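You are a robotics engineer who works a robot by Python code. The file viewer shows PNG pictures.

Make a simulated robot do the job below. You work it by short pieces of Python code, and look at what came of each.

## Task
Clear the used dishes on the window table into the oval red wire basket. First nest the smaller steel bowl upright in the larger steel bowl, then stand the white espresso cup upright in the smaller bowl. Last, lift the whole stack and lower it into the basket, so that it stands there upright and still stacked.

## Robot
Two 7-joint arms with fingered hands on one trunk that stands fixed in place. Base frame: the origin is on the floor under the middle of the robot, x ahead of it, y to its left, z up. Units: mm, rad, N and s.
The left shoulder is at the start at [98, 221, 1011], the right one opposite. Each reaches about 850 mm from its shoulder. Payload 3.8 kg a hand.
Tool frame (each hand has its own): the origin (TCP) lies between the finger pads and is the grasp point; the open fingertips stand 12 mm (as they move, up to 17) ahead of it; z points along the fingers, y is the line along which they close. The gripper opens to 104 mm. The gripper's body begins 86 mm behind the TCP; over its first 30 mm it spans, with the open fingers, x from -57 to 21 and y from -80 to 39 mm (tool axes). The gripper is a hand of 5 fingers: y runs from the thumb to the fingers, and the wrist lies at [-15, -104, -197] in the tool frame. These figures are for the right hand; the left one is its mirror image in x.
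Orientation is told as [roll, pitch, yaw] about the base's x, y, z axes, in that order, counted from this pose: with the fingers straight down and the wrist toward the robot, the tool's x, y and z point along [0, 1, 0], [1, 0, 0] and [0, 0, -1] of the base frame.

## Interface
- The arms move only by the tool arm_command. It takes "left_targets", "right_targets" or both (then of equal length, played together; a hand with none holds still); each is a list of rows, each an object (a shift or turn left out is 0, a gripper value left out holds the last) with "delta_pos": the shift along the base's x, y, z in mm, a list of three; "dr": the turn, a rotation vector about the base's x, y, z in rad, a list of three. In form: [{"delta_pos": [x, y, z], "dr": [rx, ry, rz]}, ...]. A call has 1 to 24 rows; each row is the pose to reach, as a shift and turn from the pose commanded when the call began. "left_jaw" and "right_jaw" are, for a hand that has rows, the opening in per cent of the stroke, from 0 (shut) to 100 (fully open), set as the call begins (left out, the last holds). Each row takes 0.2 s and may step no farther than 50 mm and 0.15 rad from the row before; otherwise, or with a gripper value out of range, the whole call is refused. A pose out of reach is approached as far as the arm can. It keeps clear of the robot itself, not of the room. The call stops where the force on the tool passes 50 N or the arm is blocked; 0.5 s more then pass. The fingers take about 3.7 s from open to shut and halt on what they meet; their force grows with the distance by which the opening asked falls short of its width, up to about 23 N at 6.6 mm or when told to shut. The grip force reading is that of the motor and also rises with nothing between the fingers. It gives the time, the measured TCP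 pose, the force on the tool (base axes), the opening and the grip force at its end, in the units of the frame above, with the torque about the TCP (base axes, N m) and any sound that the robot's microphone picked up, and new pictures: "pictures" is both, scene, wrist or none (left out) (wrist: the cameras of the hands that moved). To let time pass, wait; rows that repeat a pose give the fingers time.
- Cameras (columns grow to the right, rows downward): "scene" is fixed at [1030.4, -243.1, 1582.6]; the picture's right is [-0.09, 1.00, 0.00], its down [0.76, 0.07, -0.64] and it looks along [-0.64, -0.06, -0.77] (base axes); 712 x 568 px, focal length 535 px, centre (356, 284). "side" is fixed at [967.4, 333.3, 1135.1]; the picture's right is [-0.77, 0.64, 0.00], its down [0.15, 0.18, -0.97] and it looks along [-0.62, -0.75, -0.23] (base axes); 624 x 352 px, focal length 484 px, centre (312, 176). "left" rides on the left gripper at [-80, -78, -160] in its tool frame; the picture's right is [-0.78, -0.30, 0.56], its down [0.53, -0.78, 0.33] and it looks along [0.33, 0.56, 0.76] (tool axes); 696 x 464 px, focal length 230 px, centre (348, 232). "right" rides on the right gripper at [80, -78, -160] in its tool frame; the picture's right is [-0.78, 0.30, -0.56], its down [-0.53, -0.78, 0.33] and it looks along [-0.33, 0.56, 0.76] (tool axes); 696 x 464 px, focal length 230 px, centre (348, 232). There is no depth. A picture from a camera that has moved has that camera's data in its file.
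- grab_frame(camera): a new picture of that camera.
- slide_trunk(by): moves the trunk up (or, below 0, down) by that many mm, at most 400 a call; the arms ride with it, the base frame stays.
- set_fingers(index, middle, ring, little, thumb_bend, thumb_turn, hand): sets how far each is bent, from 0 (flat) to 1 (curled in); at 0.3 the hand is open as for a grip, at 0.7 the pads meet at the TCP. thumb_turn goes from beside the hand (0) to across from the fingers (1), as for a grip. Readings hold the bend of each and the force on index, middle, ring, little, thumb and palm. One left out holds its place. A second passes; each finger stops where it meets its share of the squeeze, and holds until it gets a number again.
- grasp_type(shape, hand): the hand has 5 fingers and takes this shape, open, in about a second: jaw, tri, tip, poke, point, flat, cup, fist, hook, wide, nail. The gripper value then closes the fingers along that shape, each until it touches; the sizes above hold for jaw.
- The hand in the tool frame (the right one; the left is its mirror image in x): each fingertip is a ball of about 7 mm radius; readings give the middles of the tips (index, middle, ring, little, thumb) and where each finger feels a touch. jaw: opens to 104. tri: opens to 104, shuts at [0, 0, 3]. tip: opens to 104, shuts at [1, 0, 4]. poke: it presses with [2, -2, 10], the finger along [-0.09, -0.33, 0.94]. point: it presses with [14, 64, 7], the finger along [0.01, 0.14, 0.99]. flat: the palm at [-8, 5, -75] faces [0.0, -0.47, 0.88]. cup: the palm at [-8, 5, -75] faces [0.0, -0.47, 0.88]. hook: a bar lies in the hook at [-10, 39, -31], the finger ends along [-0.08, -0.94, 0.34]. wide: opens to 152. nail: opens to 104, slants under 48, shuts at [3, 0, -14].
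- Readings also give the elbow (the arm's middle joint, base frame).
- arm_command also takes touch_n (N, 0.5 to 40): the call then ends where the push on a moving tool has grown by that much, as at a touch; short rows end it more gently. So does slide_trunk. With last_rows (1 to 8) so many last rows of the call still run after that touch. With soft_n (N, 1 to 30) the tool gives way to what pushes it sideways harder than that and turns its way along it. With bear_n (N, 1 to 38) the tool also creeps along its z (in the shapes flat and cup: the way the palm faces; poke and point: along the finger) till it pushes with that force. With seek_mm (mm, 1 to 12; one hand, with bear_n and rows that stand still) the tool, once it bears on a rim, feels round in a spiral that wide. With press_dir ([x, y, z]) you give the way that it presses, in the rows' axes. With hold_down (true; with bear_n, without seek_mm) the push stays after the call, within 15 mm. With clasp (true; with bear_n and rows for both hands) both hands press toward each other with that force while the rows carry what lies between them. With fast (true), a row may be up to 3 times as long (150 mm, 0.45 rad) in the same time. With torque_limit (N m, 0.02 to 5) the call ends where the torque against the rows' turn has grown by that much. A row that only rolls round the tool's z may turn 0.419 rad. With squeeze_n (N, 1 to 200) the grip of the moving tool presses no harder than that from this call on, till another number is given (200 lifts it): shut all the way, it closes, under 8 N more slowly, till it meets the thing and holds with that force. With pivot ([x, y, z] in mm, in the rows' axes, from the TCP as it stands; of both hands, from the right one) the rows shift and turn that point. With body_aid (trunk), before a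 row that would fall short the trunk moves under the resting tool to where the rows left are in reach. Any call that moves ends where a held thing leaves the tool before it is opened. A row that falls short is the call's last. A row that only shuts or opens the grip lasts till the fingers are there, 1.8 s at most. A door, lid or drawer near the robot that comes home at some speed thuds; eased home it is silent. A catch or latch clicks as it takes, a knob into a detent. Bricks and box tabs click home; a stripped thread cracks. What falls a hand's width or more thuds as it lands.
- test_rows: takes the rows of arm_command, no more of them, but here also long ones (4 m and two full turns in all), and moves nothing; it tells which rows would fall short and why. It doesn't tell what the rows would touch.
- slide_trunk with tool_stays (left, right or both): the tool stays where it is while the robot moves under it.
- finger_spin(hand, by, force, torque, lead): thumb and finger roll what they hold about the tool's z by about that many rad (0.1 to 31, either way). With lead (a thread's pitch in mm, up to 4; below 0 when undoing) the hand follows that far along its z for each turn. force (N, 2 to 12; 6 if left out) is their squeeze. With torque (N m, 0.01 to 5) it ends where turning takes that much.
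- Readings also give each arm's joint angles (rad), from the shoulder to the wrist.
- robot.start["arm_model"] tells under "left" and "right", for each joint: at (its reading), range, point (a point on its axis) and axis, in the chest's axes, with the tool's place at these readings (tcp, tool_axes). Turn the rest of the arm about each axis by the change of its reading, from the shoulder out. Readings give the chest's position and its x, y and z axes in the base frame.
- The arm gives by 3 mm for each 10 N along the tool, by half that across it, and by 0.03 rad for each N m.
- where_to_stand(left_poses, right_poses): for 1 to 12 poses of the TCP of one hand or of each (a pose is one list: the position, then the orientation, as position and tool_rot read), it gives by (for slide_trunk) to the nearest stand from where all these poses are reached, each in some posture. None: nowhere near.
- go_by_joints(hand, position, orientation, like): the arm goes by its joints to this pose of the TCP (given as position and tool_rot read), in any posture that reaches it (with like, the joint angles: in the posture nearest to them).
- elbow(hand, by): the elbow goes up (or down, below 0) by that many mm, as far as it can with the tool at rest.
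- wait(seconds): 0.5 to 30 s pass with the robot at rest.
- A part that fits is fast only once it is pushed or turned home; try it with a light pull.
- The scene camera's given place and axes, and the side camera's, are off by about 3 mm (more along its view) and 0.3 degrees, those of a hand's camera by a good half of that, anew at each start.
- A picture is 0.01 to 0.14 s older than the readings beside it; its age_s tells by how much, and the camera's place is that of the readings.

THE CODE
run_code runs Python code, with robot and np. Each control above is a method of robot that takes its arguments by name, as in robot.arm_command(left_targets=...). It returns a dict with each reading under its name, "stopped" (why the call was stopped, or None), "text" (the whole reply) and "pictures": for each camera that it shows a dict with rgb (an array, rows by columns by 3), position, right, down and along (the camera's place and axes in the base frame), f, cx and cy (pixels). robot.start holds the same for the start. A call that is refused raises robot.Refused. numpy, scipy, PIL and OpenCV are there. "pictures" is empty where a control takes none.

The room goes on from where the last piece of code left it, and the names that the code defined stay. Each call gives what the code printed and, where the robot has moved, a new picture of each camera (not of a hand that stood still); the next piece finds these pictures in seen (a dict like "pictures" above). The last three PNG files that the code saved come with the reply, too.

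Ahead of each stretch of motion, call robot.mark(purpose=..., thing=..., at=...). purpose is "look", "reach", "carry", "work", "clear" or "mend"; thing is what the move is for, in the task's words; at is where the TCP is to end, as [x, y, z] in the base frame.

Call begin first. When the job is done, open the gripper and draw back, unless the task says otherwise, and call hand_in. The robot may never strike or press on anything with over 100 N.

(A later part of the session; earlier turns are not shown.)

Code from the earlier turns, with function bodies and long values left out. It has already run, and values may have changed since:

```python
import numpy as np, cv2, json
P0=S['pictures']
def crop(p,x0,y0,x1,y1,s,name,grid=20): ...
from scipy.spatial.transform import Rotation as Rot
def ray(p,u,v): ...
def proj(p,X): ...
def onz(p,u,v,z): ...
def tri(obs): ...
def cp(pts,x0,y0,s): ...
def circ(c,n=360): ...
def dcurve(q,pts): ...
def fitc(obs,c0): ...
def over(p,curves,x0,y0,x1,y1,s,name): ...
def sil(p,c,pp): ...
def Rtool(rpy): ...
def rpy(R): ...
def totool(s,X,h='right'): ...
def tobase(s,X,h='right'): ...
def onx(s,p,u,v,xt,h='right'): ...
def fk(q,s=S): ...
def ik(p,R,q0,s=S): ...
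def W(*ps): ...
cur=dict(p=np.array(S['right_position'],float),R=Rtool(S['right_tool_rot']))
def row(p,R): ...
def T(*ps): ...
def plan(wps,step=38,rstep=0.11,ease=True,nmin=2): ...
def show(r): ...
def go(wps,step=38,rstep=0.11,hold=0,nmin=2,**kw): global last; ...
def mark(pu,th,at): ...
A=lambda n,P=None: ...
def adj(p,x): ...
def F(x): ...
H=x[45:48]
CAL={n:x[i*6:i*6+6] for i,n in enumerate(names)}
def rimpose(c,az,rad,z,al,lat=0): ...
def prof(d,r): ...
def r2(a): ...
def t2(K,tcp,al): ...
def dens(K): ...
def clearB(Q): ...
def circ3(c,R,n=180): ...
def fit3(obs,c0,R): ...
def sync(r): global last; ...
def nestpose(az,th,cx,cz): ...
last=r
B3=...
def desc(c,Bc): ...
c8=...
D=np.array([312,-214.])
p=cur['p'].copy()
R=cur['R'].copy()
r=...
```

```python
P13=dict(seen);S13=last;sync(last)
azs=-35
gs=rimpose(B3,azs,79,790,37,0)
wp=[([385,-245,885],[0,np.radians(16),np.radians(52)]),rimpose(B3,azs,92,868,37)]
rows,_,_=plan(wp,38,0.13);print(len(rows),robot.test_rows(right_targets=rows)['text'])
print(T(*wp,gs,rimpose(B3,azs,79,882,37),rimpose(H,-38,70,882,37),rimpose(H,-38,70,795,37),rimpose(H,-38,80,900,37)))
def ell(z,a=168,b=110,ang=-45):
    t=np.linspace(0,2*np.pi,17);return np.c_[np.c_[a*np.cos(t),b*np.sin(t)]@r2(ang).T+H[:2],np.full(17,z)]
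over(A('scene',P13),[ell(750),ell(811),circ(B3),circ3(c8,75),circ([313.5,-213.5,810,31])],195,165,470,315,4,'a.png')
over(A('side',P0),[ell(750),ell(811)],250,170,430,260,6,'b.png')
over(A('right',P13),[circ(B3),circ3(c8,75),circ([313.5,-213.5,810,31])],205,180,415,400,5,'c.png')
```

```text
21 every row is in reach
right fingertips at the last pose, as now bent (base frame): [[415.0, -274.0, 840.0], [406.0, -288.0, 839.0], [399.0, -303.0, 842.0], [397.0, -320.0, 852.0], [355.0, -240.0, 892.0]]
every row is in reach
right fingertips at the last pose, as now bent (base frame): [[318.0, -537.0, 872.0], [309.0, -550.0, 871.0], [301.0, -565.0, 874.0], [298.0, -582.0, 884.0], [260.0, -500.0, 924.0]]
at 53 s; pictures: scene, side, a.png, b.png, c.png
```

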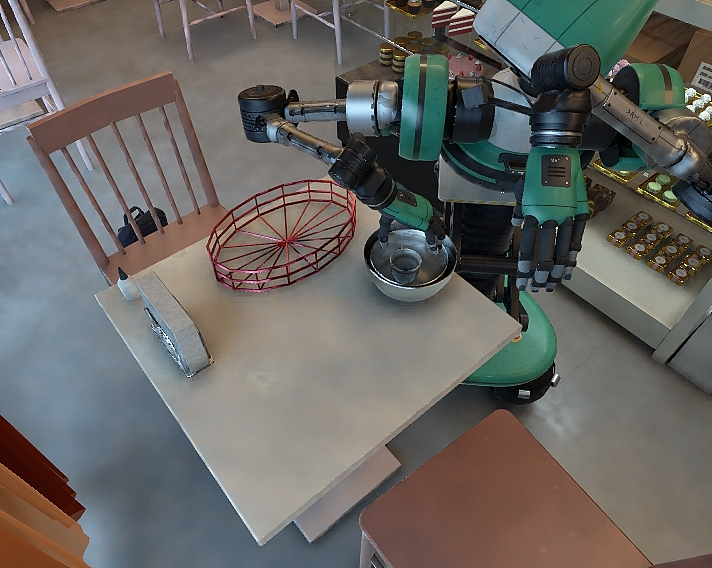

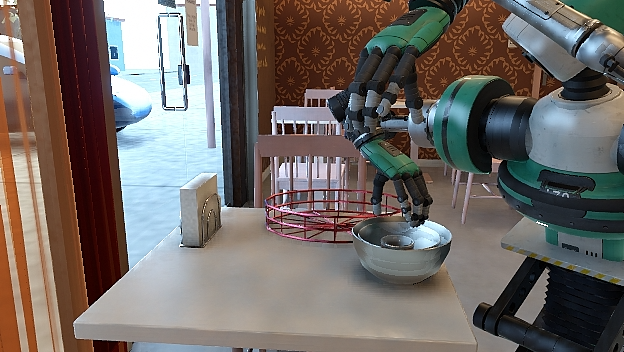

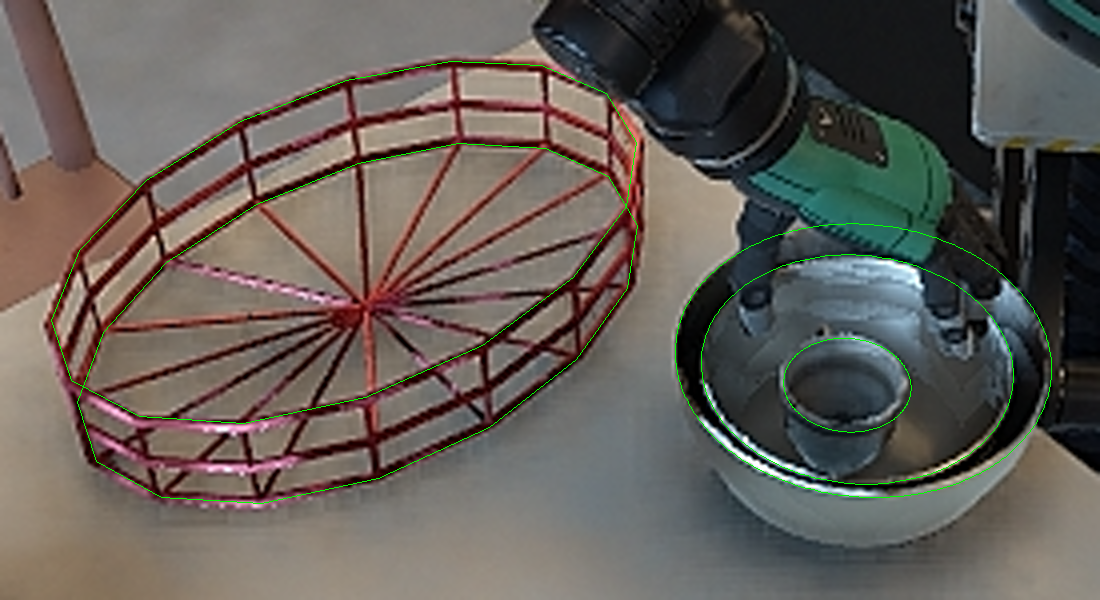

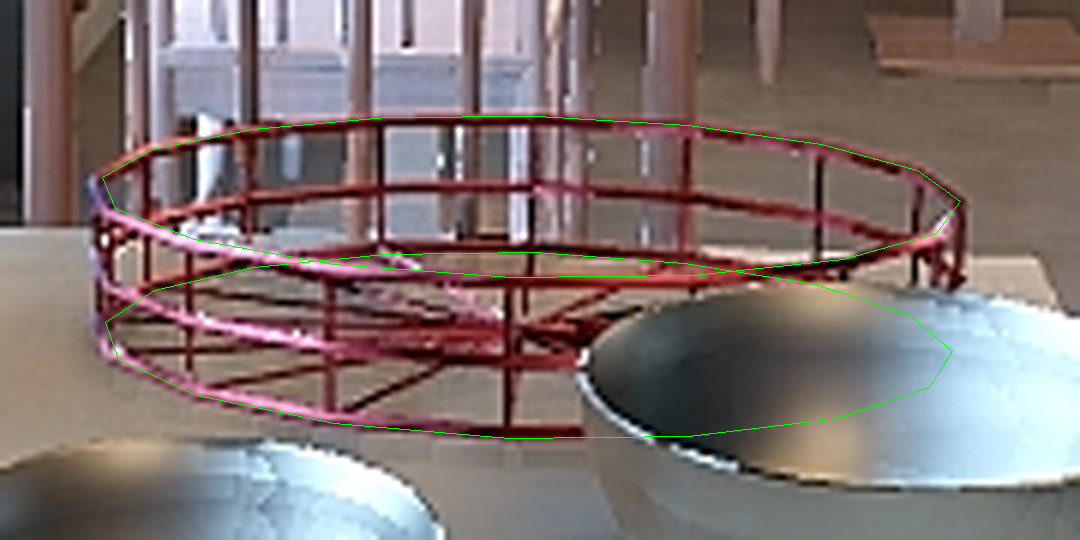

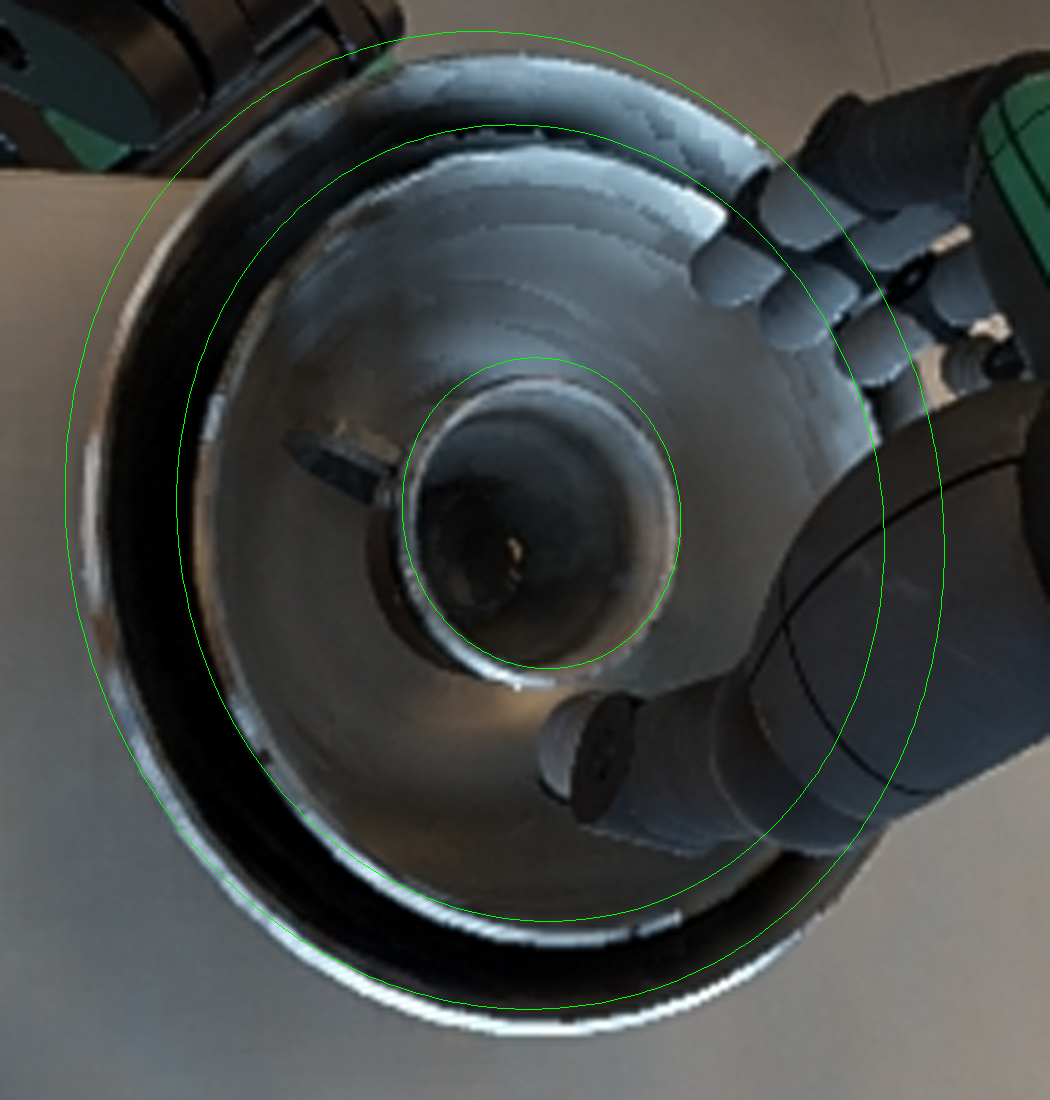

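```python
mark('reach','stack of bowls and cup',gs[0])
r=go(wp,step=38,rstep=0.13,right_jaw=34)
P14=dict(seen);S14=last
tips=tobase(last,last['right_fingertips'])
over(A('right',P14),[circ(B3),circ3(c8,75),circ([313.5,-213.5,810,31])],150,190,420,440,4,'a.png')
over(A('side',P14),[t[None] for t in tips]+[circ(B3)],300,150,470,300,6,'b.png')
```

```text
21 rows
t: 58.0
right_position: [385.2, -260.0, 869.1]
right_tool_rot: [0.004, 0.644, -0.609]
right_contact_force: [0.2, -0.1, -0.5]
right_torque: [0.03, -0.03, 0.02]
right_gripper_width: 34.7
right_finger_force: 0.1
right_shape: jaw
right_bend: [0.57, 0.56, 0.56, 0.56, 0.57, 1.0]
right_finger forces: [0.1, 0.1, 0.0, 0.1, 0.0, 0.0]
right_fingertips: [[5.8, 23.8, 3.9], [-10.5, 25.3, 4.4], [-27.9, 26.6, 1.0], [-42.1, 27.9, -12.2], [0.0, -26.5, 3.2]]
right_joint angles: [-0.305, 1.737, 0.845, 2.241, 1.81, -1.651, 1.403]
right_elbow: [156.9, -505.8, 1057.4]
right joints allow a turn about the tool's z of: [2.094, -3.142]
trunk travel left (down, up): [-107.0, 349.0]
chest position: [60.8, -0.5, 1022.1]
at 58 s; pictures: scene, right, side, a.png, b.png
```

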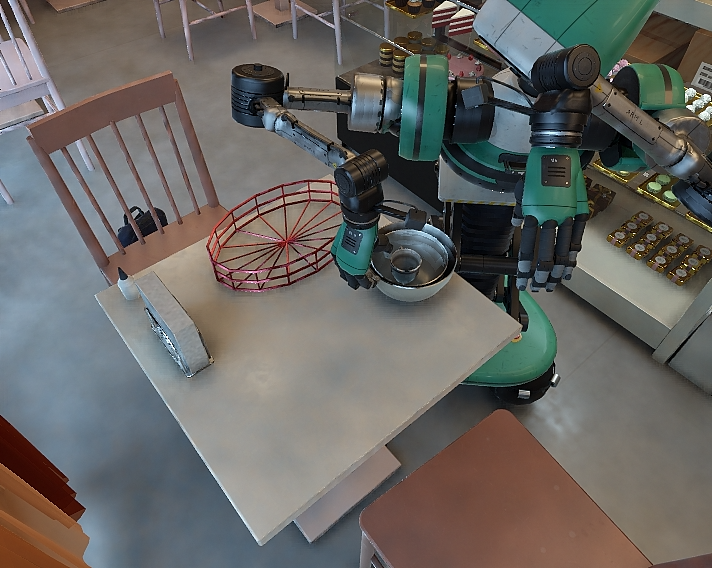

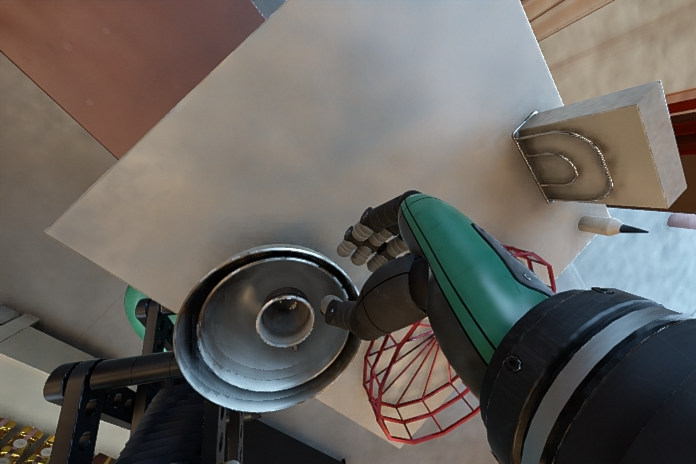

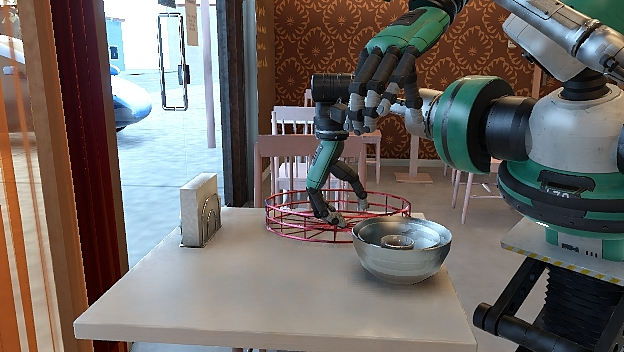

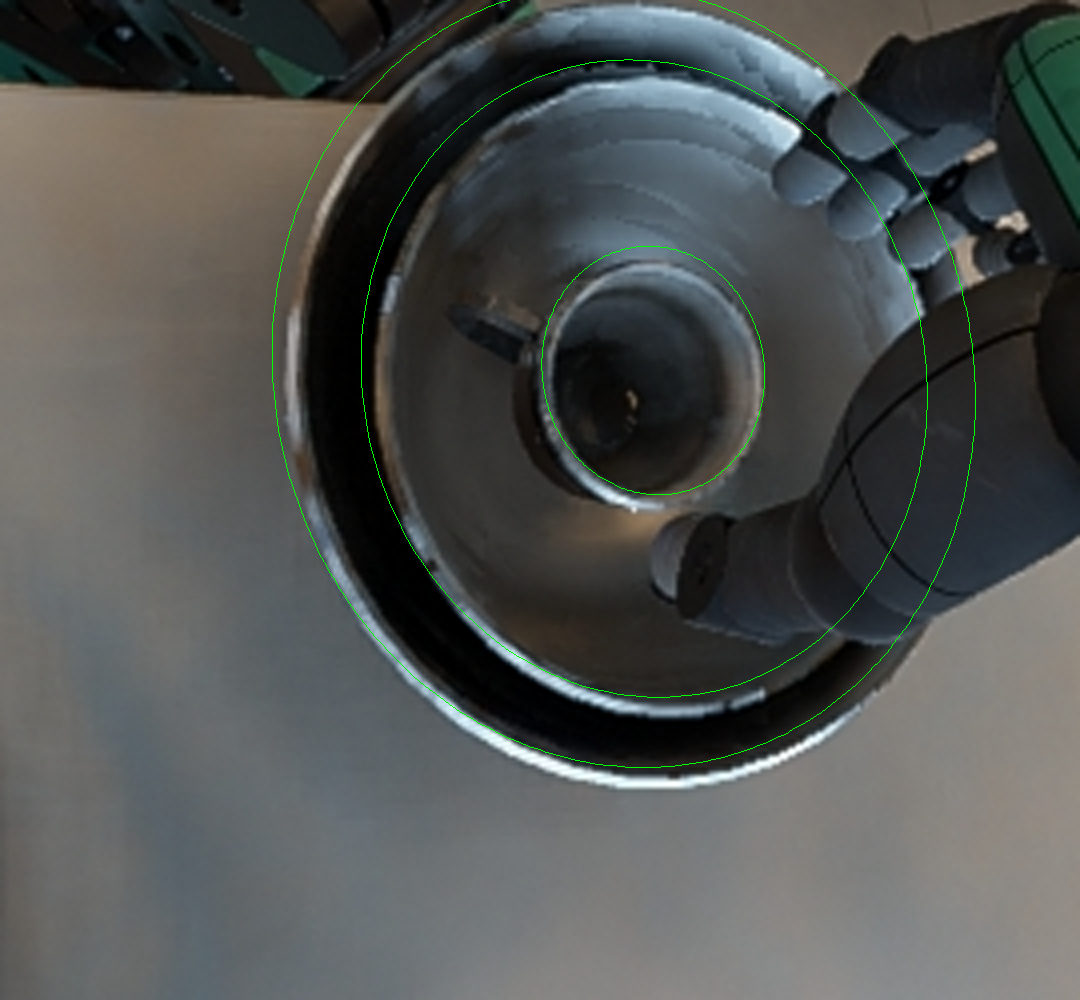

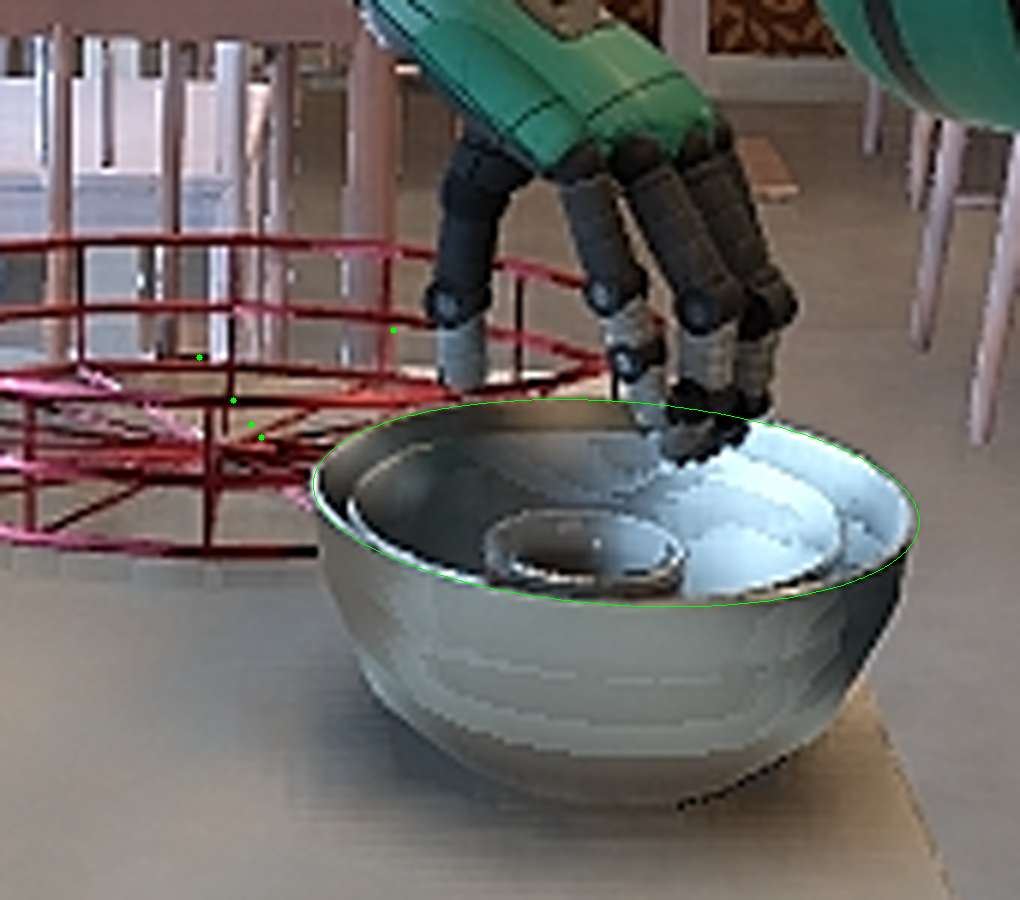

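```python
P14=dict(seen)
over(A('right',P14),[circ(B3),circ3(c8,75),circ([313.5,-213.5,810,31])],150,190,420,440,4,'a.png')
over(A('side',P14),[t[None] for t in tips]+[circ(B3)],300,150,470,300,6,'b.png')
# clearance of hand from basket at the grip
HP=np.array([[-42,28,-12],[-46,36,-28],[-48,42,-48],[-48,20,-88],[-29,47,-34],[-28,36,-10],[-10,48,-32]])
E=dens(ell(811));Q=tobase({'right_position':gs[0],'right_tool_rot':gs[1]},HP)
print(Q,[np.linalg.norm(E[:,:2]-q[:2],axis=1).min().round() for q in Q])
```

```text
[[ 375.077 -304.161  782.733]
 [ 385.904 -316.625  790.696]
 [ 398.541 -327.916  803.058]
 [ 403.868 -331.646  848.244]
 [ 405.809 -309.81   788.868]
 [ 387.355 -295.667  776.321]
 [ 416.375 -294.014  786.669]] [np.float64(115.0), np.float64(113.0), np.float64(115.0), np.float64(117.0), np.float64(132.0), np.float64(129.0), np.float64(150.0)]
at 58 s; pictures: a.png, b.png
```

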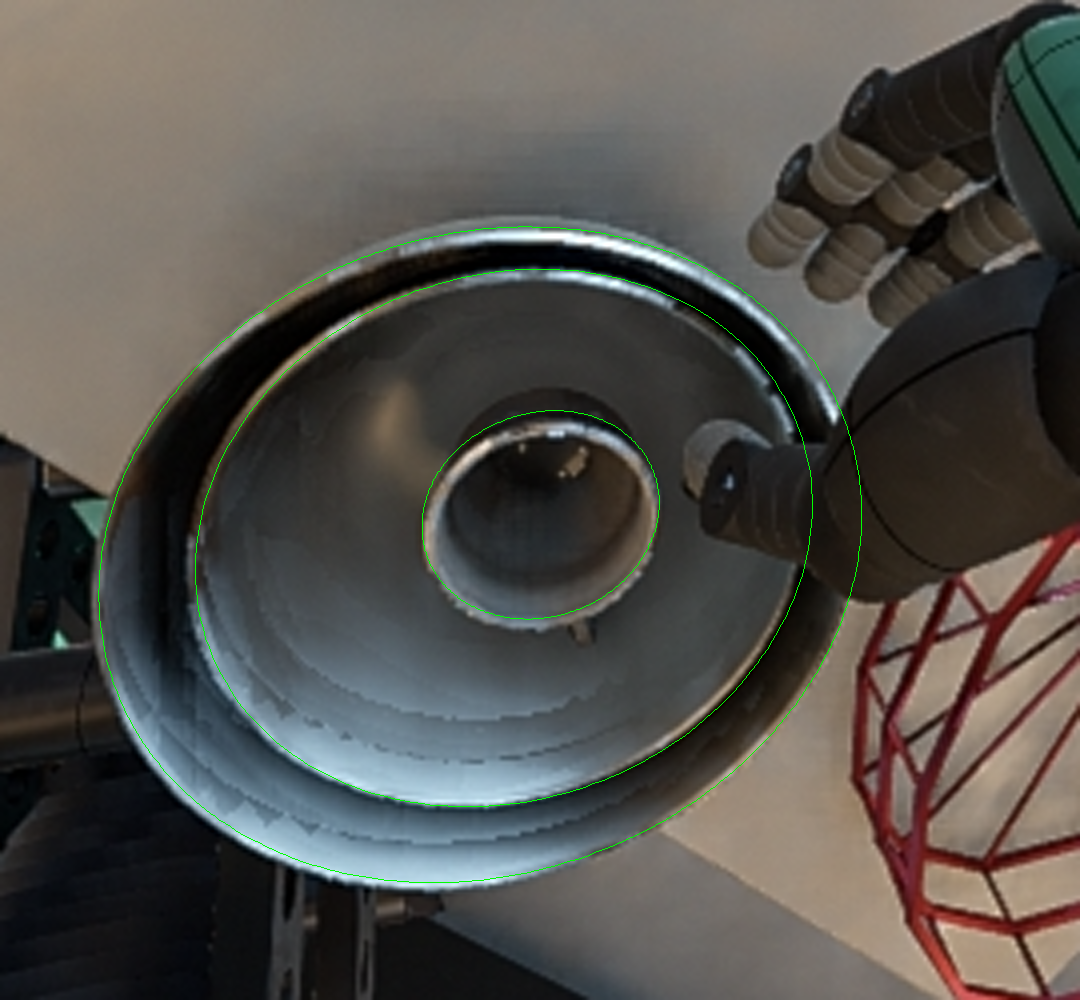

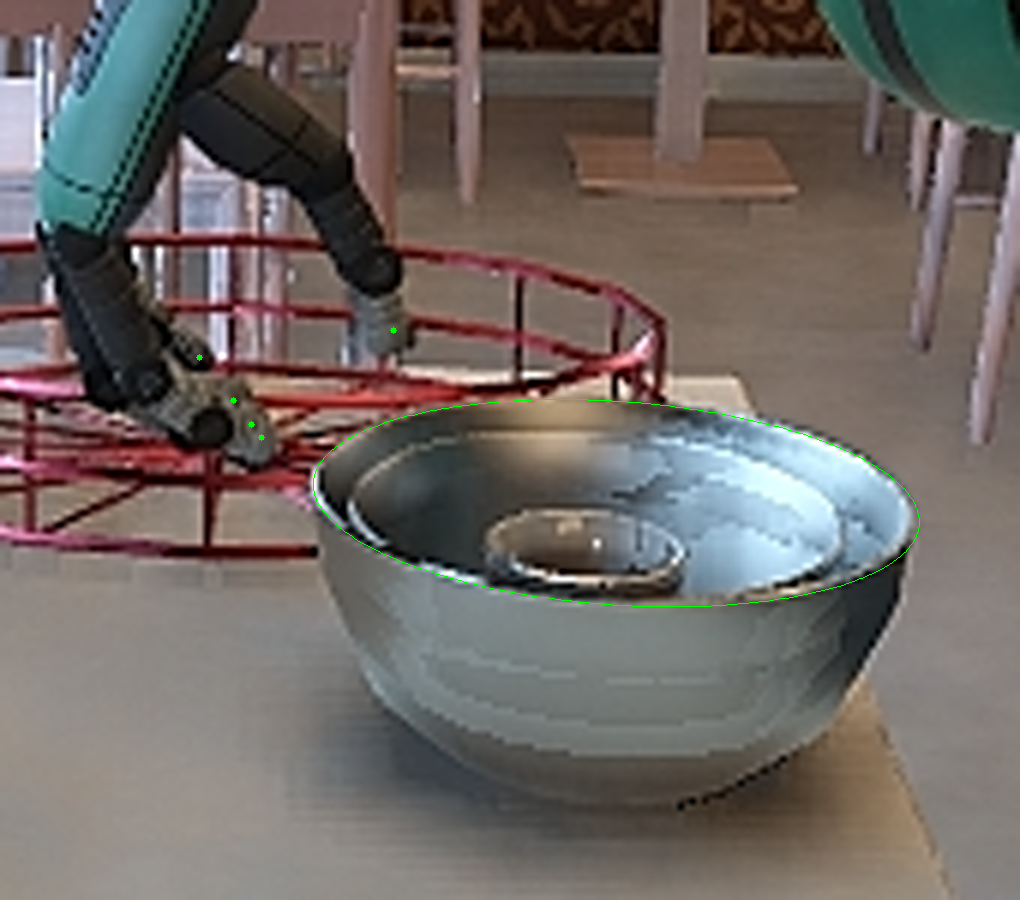

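```python
sync(last)
gs=rimpose(B3,azs,78,787,37,0)
mark('reach','stack of bowls and cup',gs[0])
r=go([rimpose(B3,azs,85,830,37),gs],step=15)
if r and not r['stopped'] and max(r['right_finger forces'])<1:
    r=go([gs],nmin=1,right_jaw=0,squeeze_n=21)
sdp=robot.grab_frame(camera='side')['pictures']['side'];crop(sdp,290,170,470,300,6,'a.png')
```

```text
7 rows
t: 59.8
right_position: [375.4, -251.8, 785.3]
right_tool_rot: [-0.002, 0.647, -0.608]
right_contact_force: [-1.2, 1.0, 0.3]
right_torque: [-0.02, 0.02, 0.0]
right_gripper_width: 34.7
right_finger_force: 0.0
right_shape: jaw
right_bend: [0.57, 0.56, 0.56, 0.56, 0.57, 1.0]
right_finger forces: [0.0, 0.0, 0.0, 0.1, 0.8, 0.0]
right_fingertips: [[5.8, 23.8, 3.9], [-10.5, 25.3, 4.4], [-27.9, 26.6, 1.0], [-42.1, 27.9, -12.2], [0.0, -26.5, 3.2]]
right_touch: [-, -, -, -, [-0.3, -26.3, -28.4]]
right_joint angles: [-0.483, 1.698, 0.766, 2.32, 1.611, -1.482, 1.445]
right_elbow: [154.4, -509.1, 1034.8]
right joints allow a turn about the tool's z of: [2.094, -4.014]
trunk travel left (down, up): [-107.0, 349.0]
chest position: [60.9, -0.4, 1021.9]
2 rows
t: 65.2
right_position: [375.6, -252.2, 785.0]
right_tool_rot: [0.003, 0.639, -0.606]
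right_contact_force: [-0.1, 0.3, -2.6]
right_mean force: [0.35, -0.2, -1.51]
right_torque: [-0.16, -0.23, 0.0]
right_gripper_width: 4.1
right_finger_force: 20.8
right_shape: jaw
right_bend: [0.71, 0.71, 0.72, 0.72, 0.62, 1.0]
right_finger forces: [12.3, 6.3, 0.0, 0.0, 17.6, 0.1]
right_fingertips: [[4.6, 3.1, 3.1], [-10.3, 2.7, 2.4], [-27.5, 0.3, 0.9], [-43.4, 2.2, -12.1], [0.4, -15.3, 1.8]]
right_touch: [[5.4, -0.9, 4.2], [-10.0, -0.7, 3.4], -, -, [-0.6, -9.6, 0.5]]
right_joint angles: [-0.482, 1.691, 0.766, 2.327, 1.599, -1.484, 1.449]
right_elbow: [152.4, -506.5, 1033.1]
right joints allow a turn about the tool's z of: [2.094, -4.014]
trunk travel left (down, up): [-107.0, 349.0]
chest position: [59.7, 0.2, 1021.7]
at 65 s; pictures: scene, right, side, a.png
```

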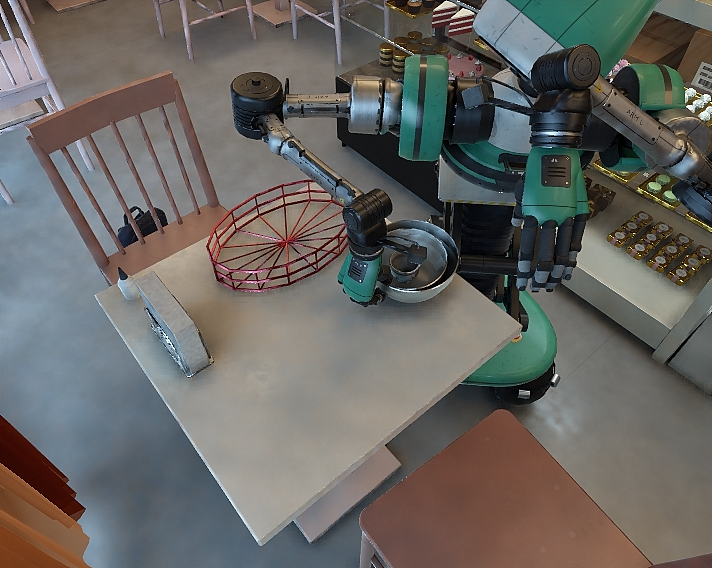

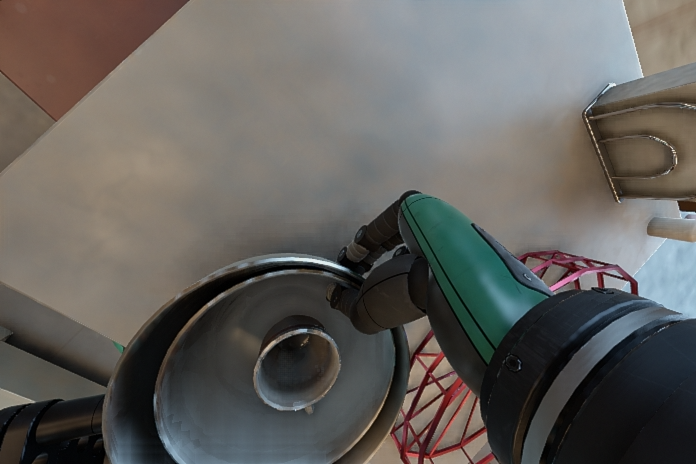

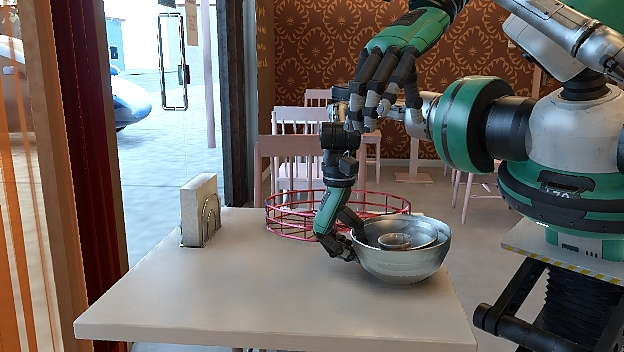

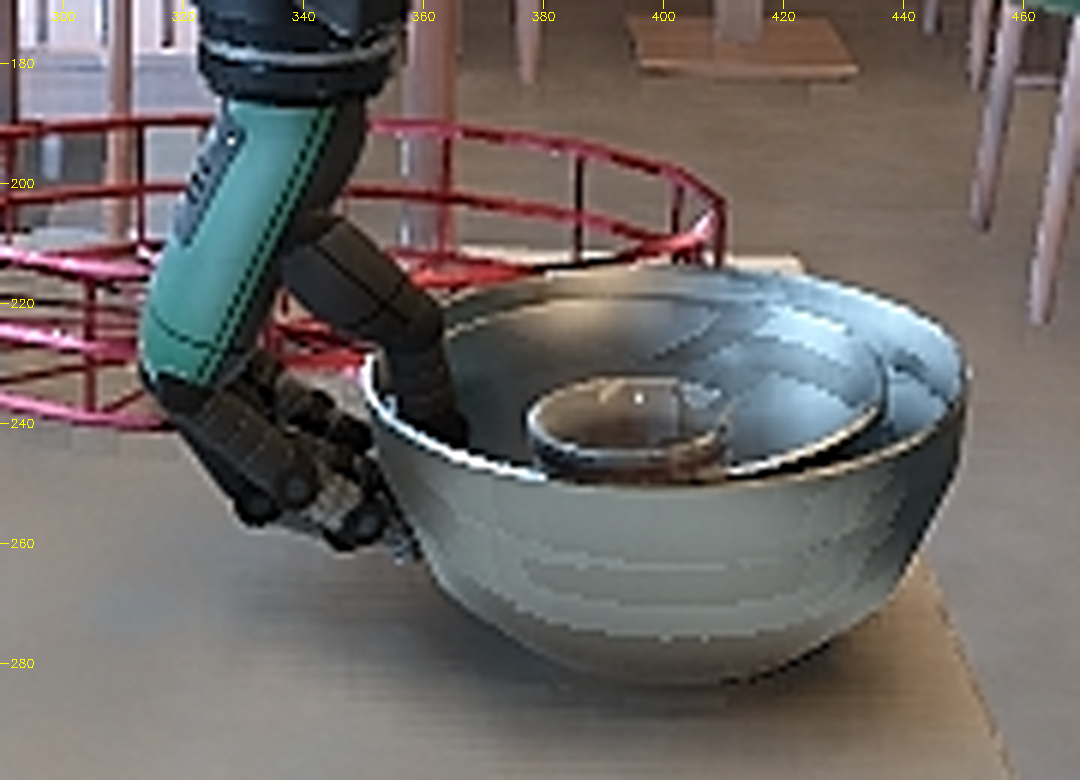

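```python
P15=dict(seen);S15=last;sync(last)
mark('carry','stack of bowls and cup',rimpose(H,-38,72,791,37)[0])
p=cur['p'].copy();R=cur['R'].copy()
r=go([(p+[0,0,13],R)],step=4,hold=3)
sdp=robot.grab_frame(camera='side')['pictures']['side'];crop(sdp,290,170,470,300,6,'a.png')
```

```text
8 rows
t: 67.1
right_position: [374.3, -252.4, 798.9]
right_tool_rot: [0.0, 0.635, -0.607]
right_contact_force: [1.0, -0.5, -4.5]
right_mean force: [0.12, -0.02, -5.13]
right_torque: [-0.26, -0.34, -0.03]
right_gripper_width: 3.4
right_finger_force: 20.8
right_shape: jaw
right_bend: [0.71, 0.71, 0.72, 0.72, 0.62, 1.0]
right_finger forces: [13.1, 7.2, 0.0, 0.0, 18.4, 0.1]
right_fingertips: [[5.1, 2.7, 3.9], [-10.8, 3.3, 4.9], [-27.5, 0.3, 0.9], [-43.4, 2.2, -12.1], [0.1, -15.1, 1.8]]
right_touch: [[4.6, -1.5, 4.6], [-11.1, -0.8, 5.5], -, -, [-0.5, -9.9, 1.4]]
right_joint angles: [-0.454, 1.691, 0.782, 2.332, 1.627, -1.513, 1.452]
right_elbow: [152.0, -507.1, 1034.6]
right joints allow a turn about the tool's z of: [2.094, -4.014]
trunk travel left (down, up): [-107.0, 349.0]
chest position: [59.9, -0.0, 1021.7]
at 67 s; pictures: scene, right, side, a.png
```

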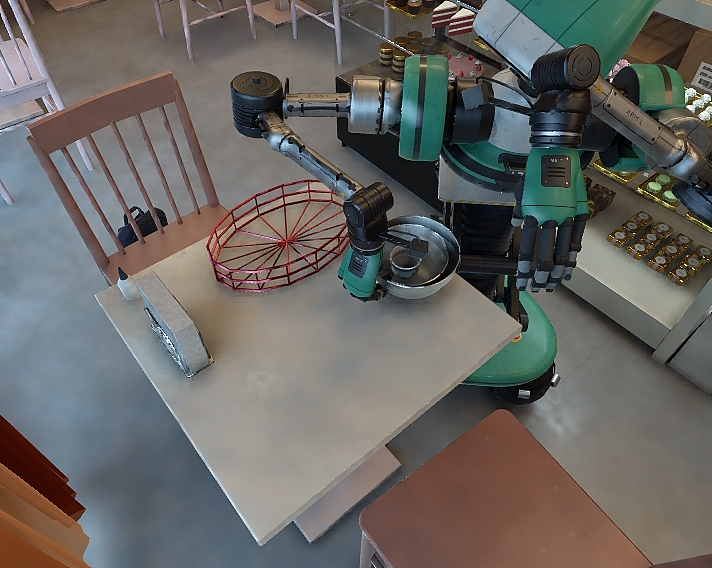

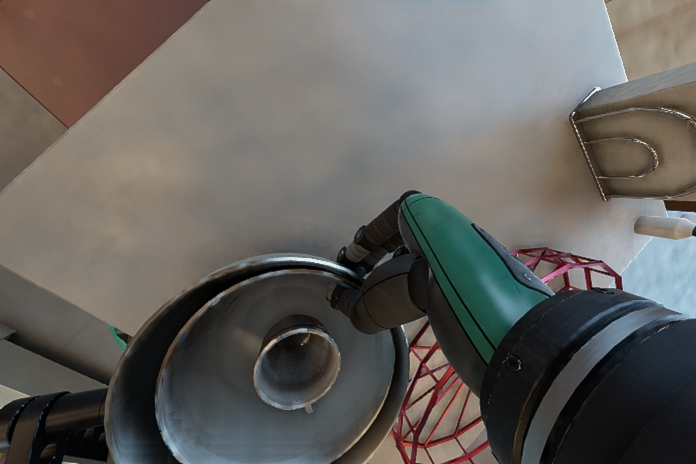

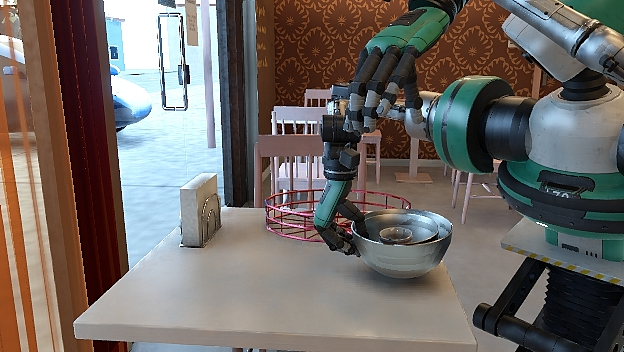

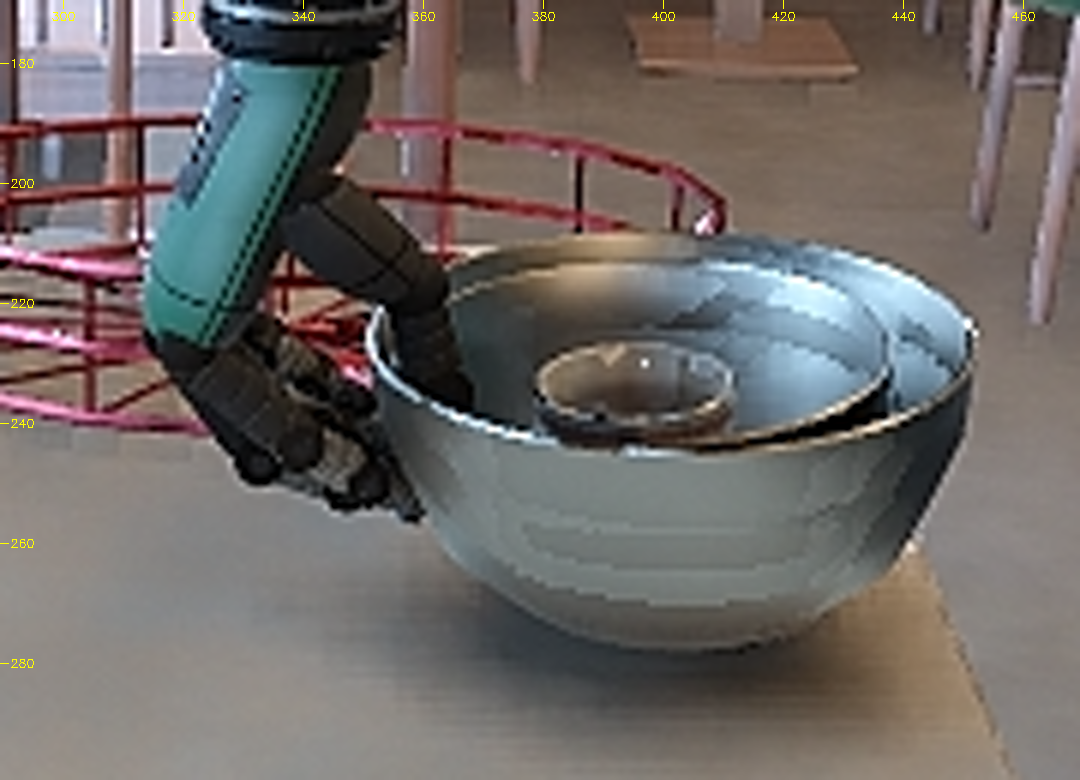

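```python
P16=dict(seen);S16=last
cb,res=fit3([(adj(sdp,CAL['side']),cp([(365,345),(385,300),(480,256),(640,233),(800,245),(920,288),(976,345),(930,410),(800,450),(660,455),(500,438),(400,395)],290,170,6)),
 (A('right',P16),np.array([(104.5,420),(112,375),(140,328),(185,292),(240,262),(290,255),(330,260),(409,360),(402,405),(375,448),(111,460)]))],[308,-205,843,0,0],90);print(cb,res);desc(cb,B3)
cbT=totool(S16,cb[:3]);nbT=Rot.from_rotvec([cb[3],cb[4],0]).apply([0,0,1])@Rtool(S16['right_tool_rot']);print(cbT,nbT)
sync(last)
Rb=Rot.from_euler('z',-3,degrees=True).as_matrix()@cur['R']
ctr=H[:2]+8*np.array([-1,1])/2**.5
pb=np.r_[ctr-(Rb@cbT)[:2],880];print(pb)
Q=HP@Rb.T+pb;print([np.linalg.norm(E[:,:2]-q[:2],axis=1).min().round() for q in Q])
p=cur['p'].copy()
mark('carry','stack of bowls and cup',[pb[0],pb[1],791])
r=go([([p[0]-1,p[1]-8,862],cur['R']),([p[0]-15,p[1]-60,882],cur['R']),(pb,Rb)],step=17)
```

```text
[ 315.174 -203.712  844.744    0.028    0.071] [ 1.2  1.3  0.6  0.2 -0.5 -2.  -1.3  1.   1.4  0.7  1.1  0.9 -0.1  0.9  0.4 -3.1  0.6  0.1  0.2 -0.2  1.3 -0.9  1. ]
tilt 4.4 high az 159.0 offset [ 4.954  3.764 15.432] high pt [ 246.996 -177.382  850.348] R 70.02101299352829
[  6.265 -88.649   8.373] [ 0.018 -0.532 -0.847]
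[ 277.67  -518.403  880.   ]
[np.float64(42.0), np.float64(29.0), np.float64(17.0), np.float64(14.0), np.float64(32.0), np.float64(50.0), np.float64(39.0)]
22 rows
t: 72.1
right_position: [277.3, -518.4, 878.5]
right_tool_rot: [0.005, 0.634, -0.659]
right_contact_force: [0.3, -0.9, -5.2]
right_torque: [-0.22, -0.32, 0.02]
right_gripper_width: 3.7
right_finger_force: 20.9
right_shape: jaw
right_bend: [0.71, 0.71, 0.72, 0.72, 0.62, 1.0]
right_finger forces: [13.8, 7.1, 0.1, 0.1, 19.1, 0.0]
right_fingertips: [[6.6, 2.1, 2.9], [-13.0, 2.5, 3.2], [-27.5, 0.3, 0.9], [-43.4, 2.2, -12.1], [-1.2, -15.7, 1.8]]
right_touch: [[6.0, -2.1, 3.9], [-12.3, -0.8, 3.7], -, -, [-0.9, -10.1, 0.9]]
right_joint angles: [-0.791, 1.089, 1.555, 1.967, 1.518, -2.007, 0.564]
right_elbow: [4.9, -494.3, 961.7]
right joints allow a turn about the tool's z of: [0.349, -1.571]
trunk travel left (down, up): [-107.0, 349.0]
chest position: [59.7, -0.2, 1021.3]
at 73 s; pictures: scene, right, side
```

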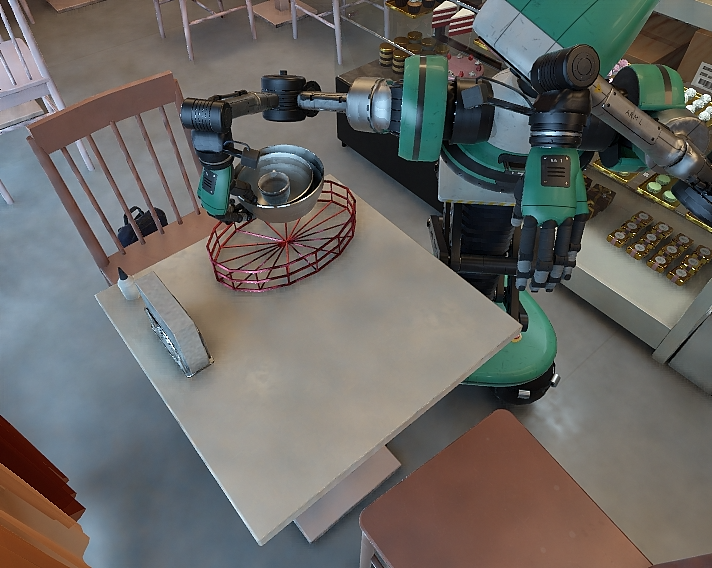

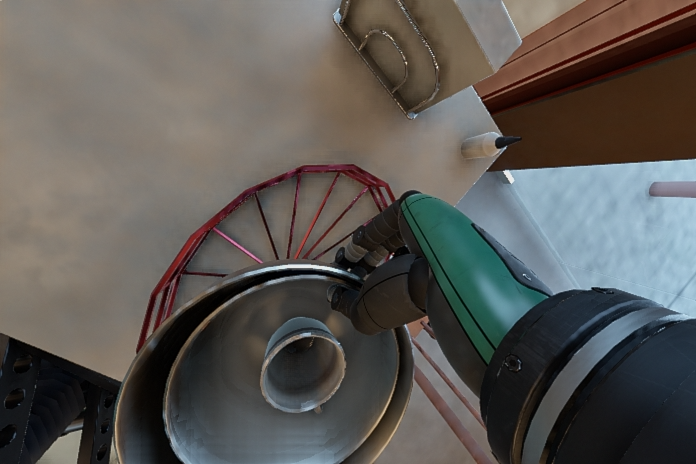

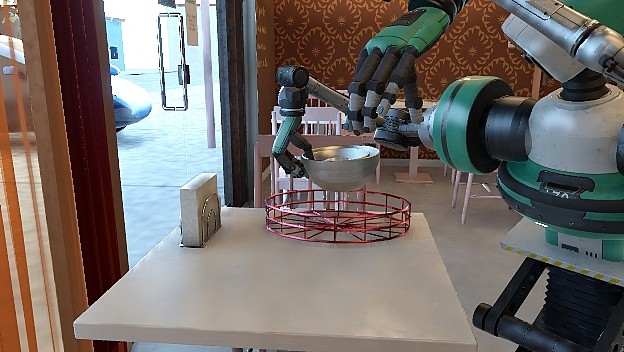

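```python
P17=dict(seen);S17=last
crop(P17['right'],100,240,430,464,3.5 and 4,'a.png')
crop(P17['scene'],200,125,340,240,8,'b.png')
crop(P17['side'],265,120,395,205,9,'c.png')
```

```text
at 73 s; pictures: a.png, b.png, c.png
```

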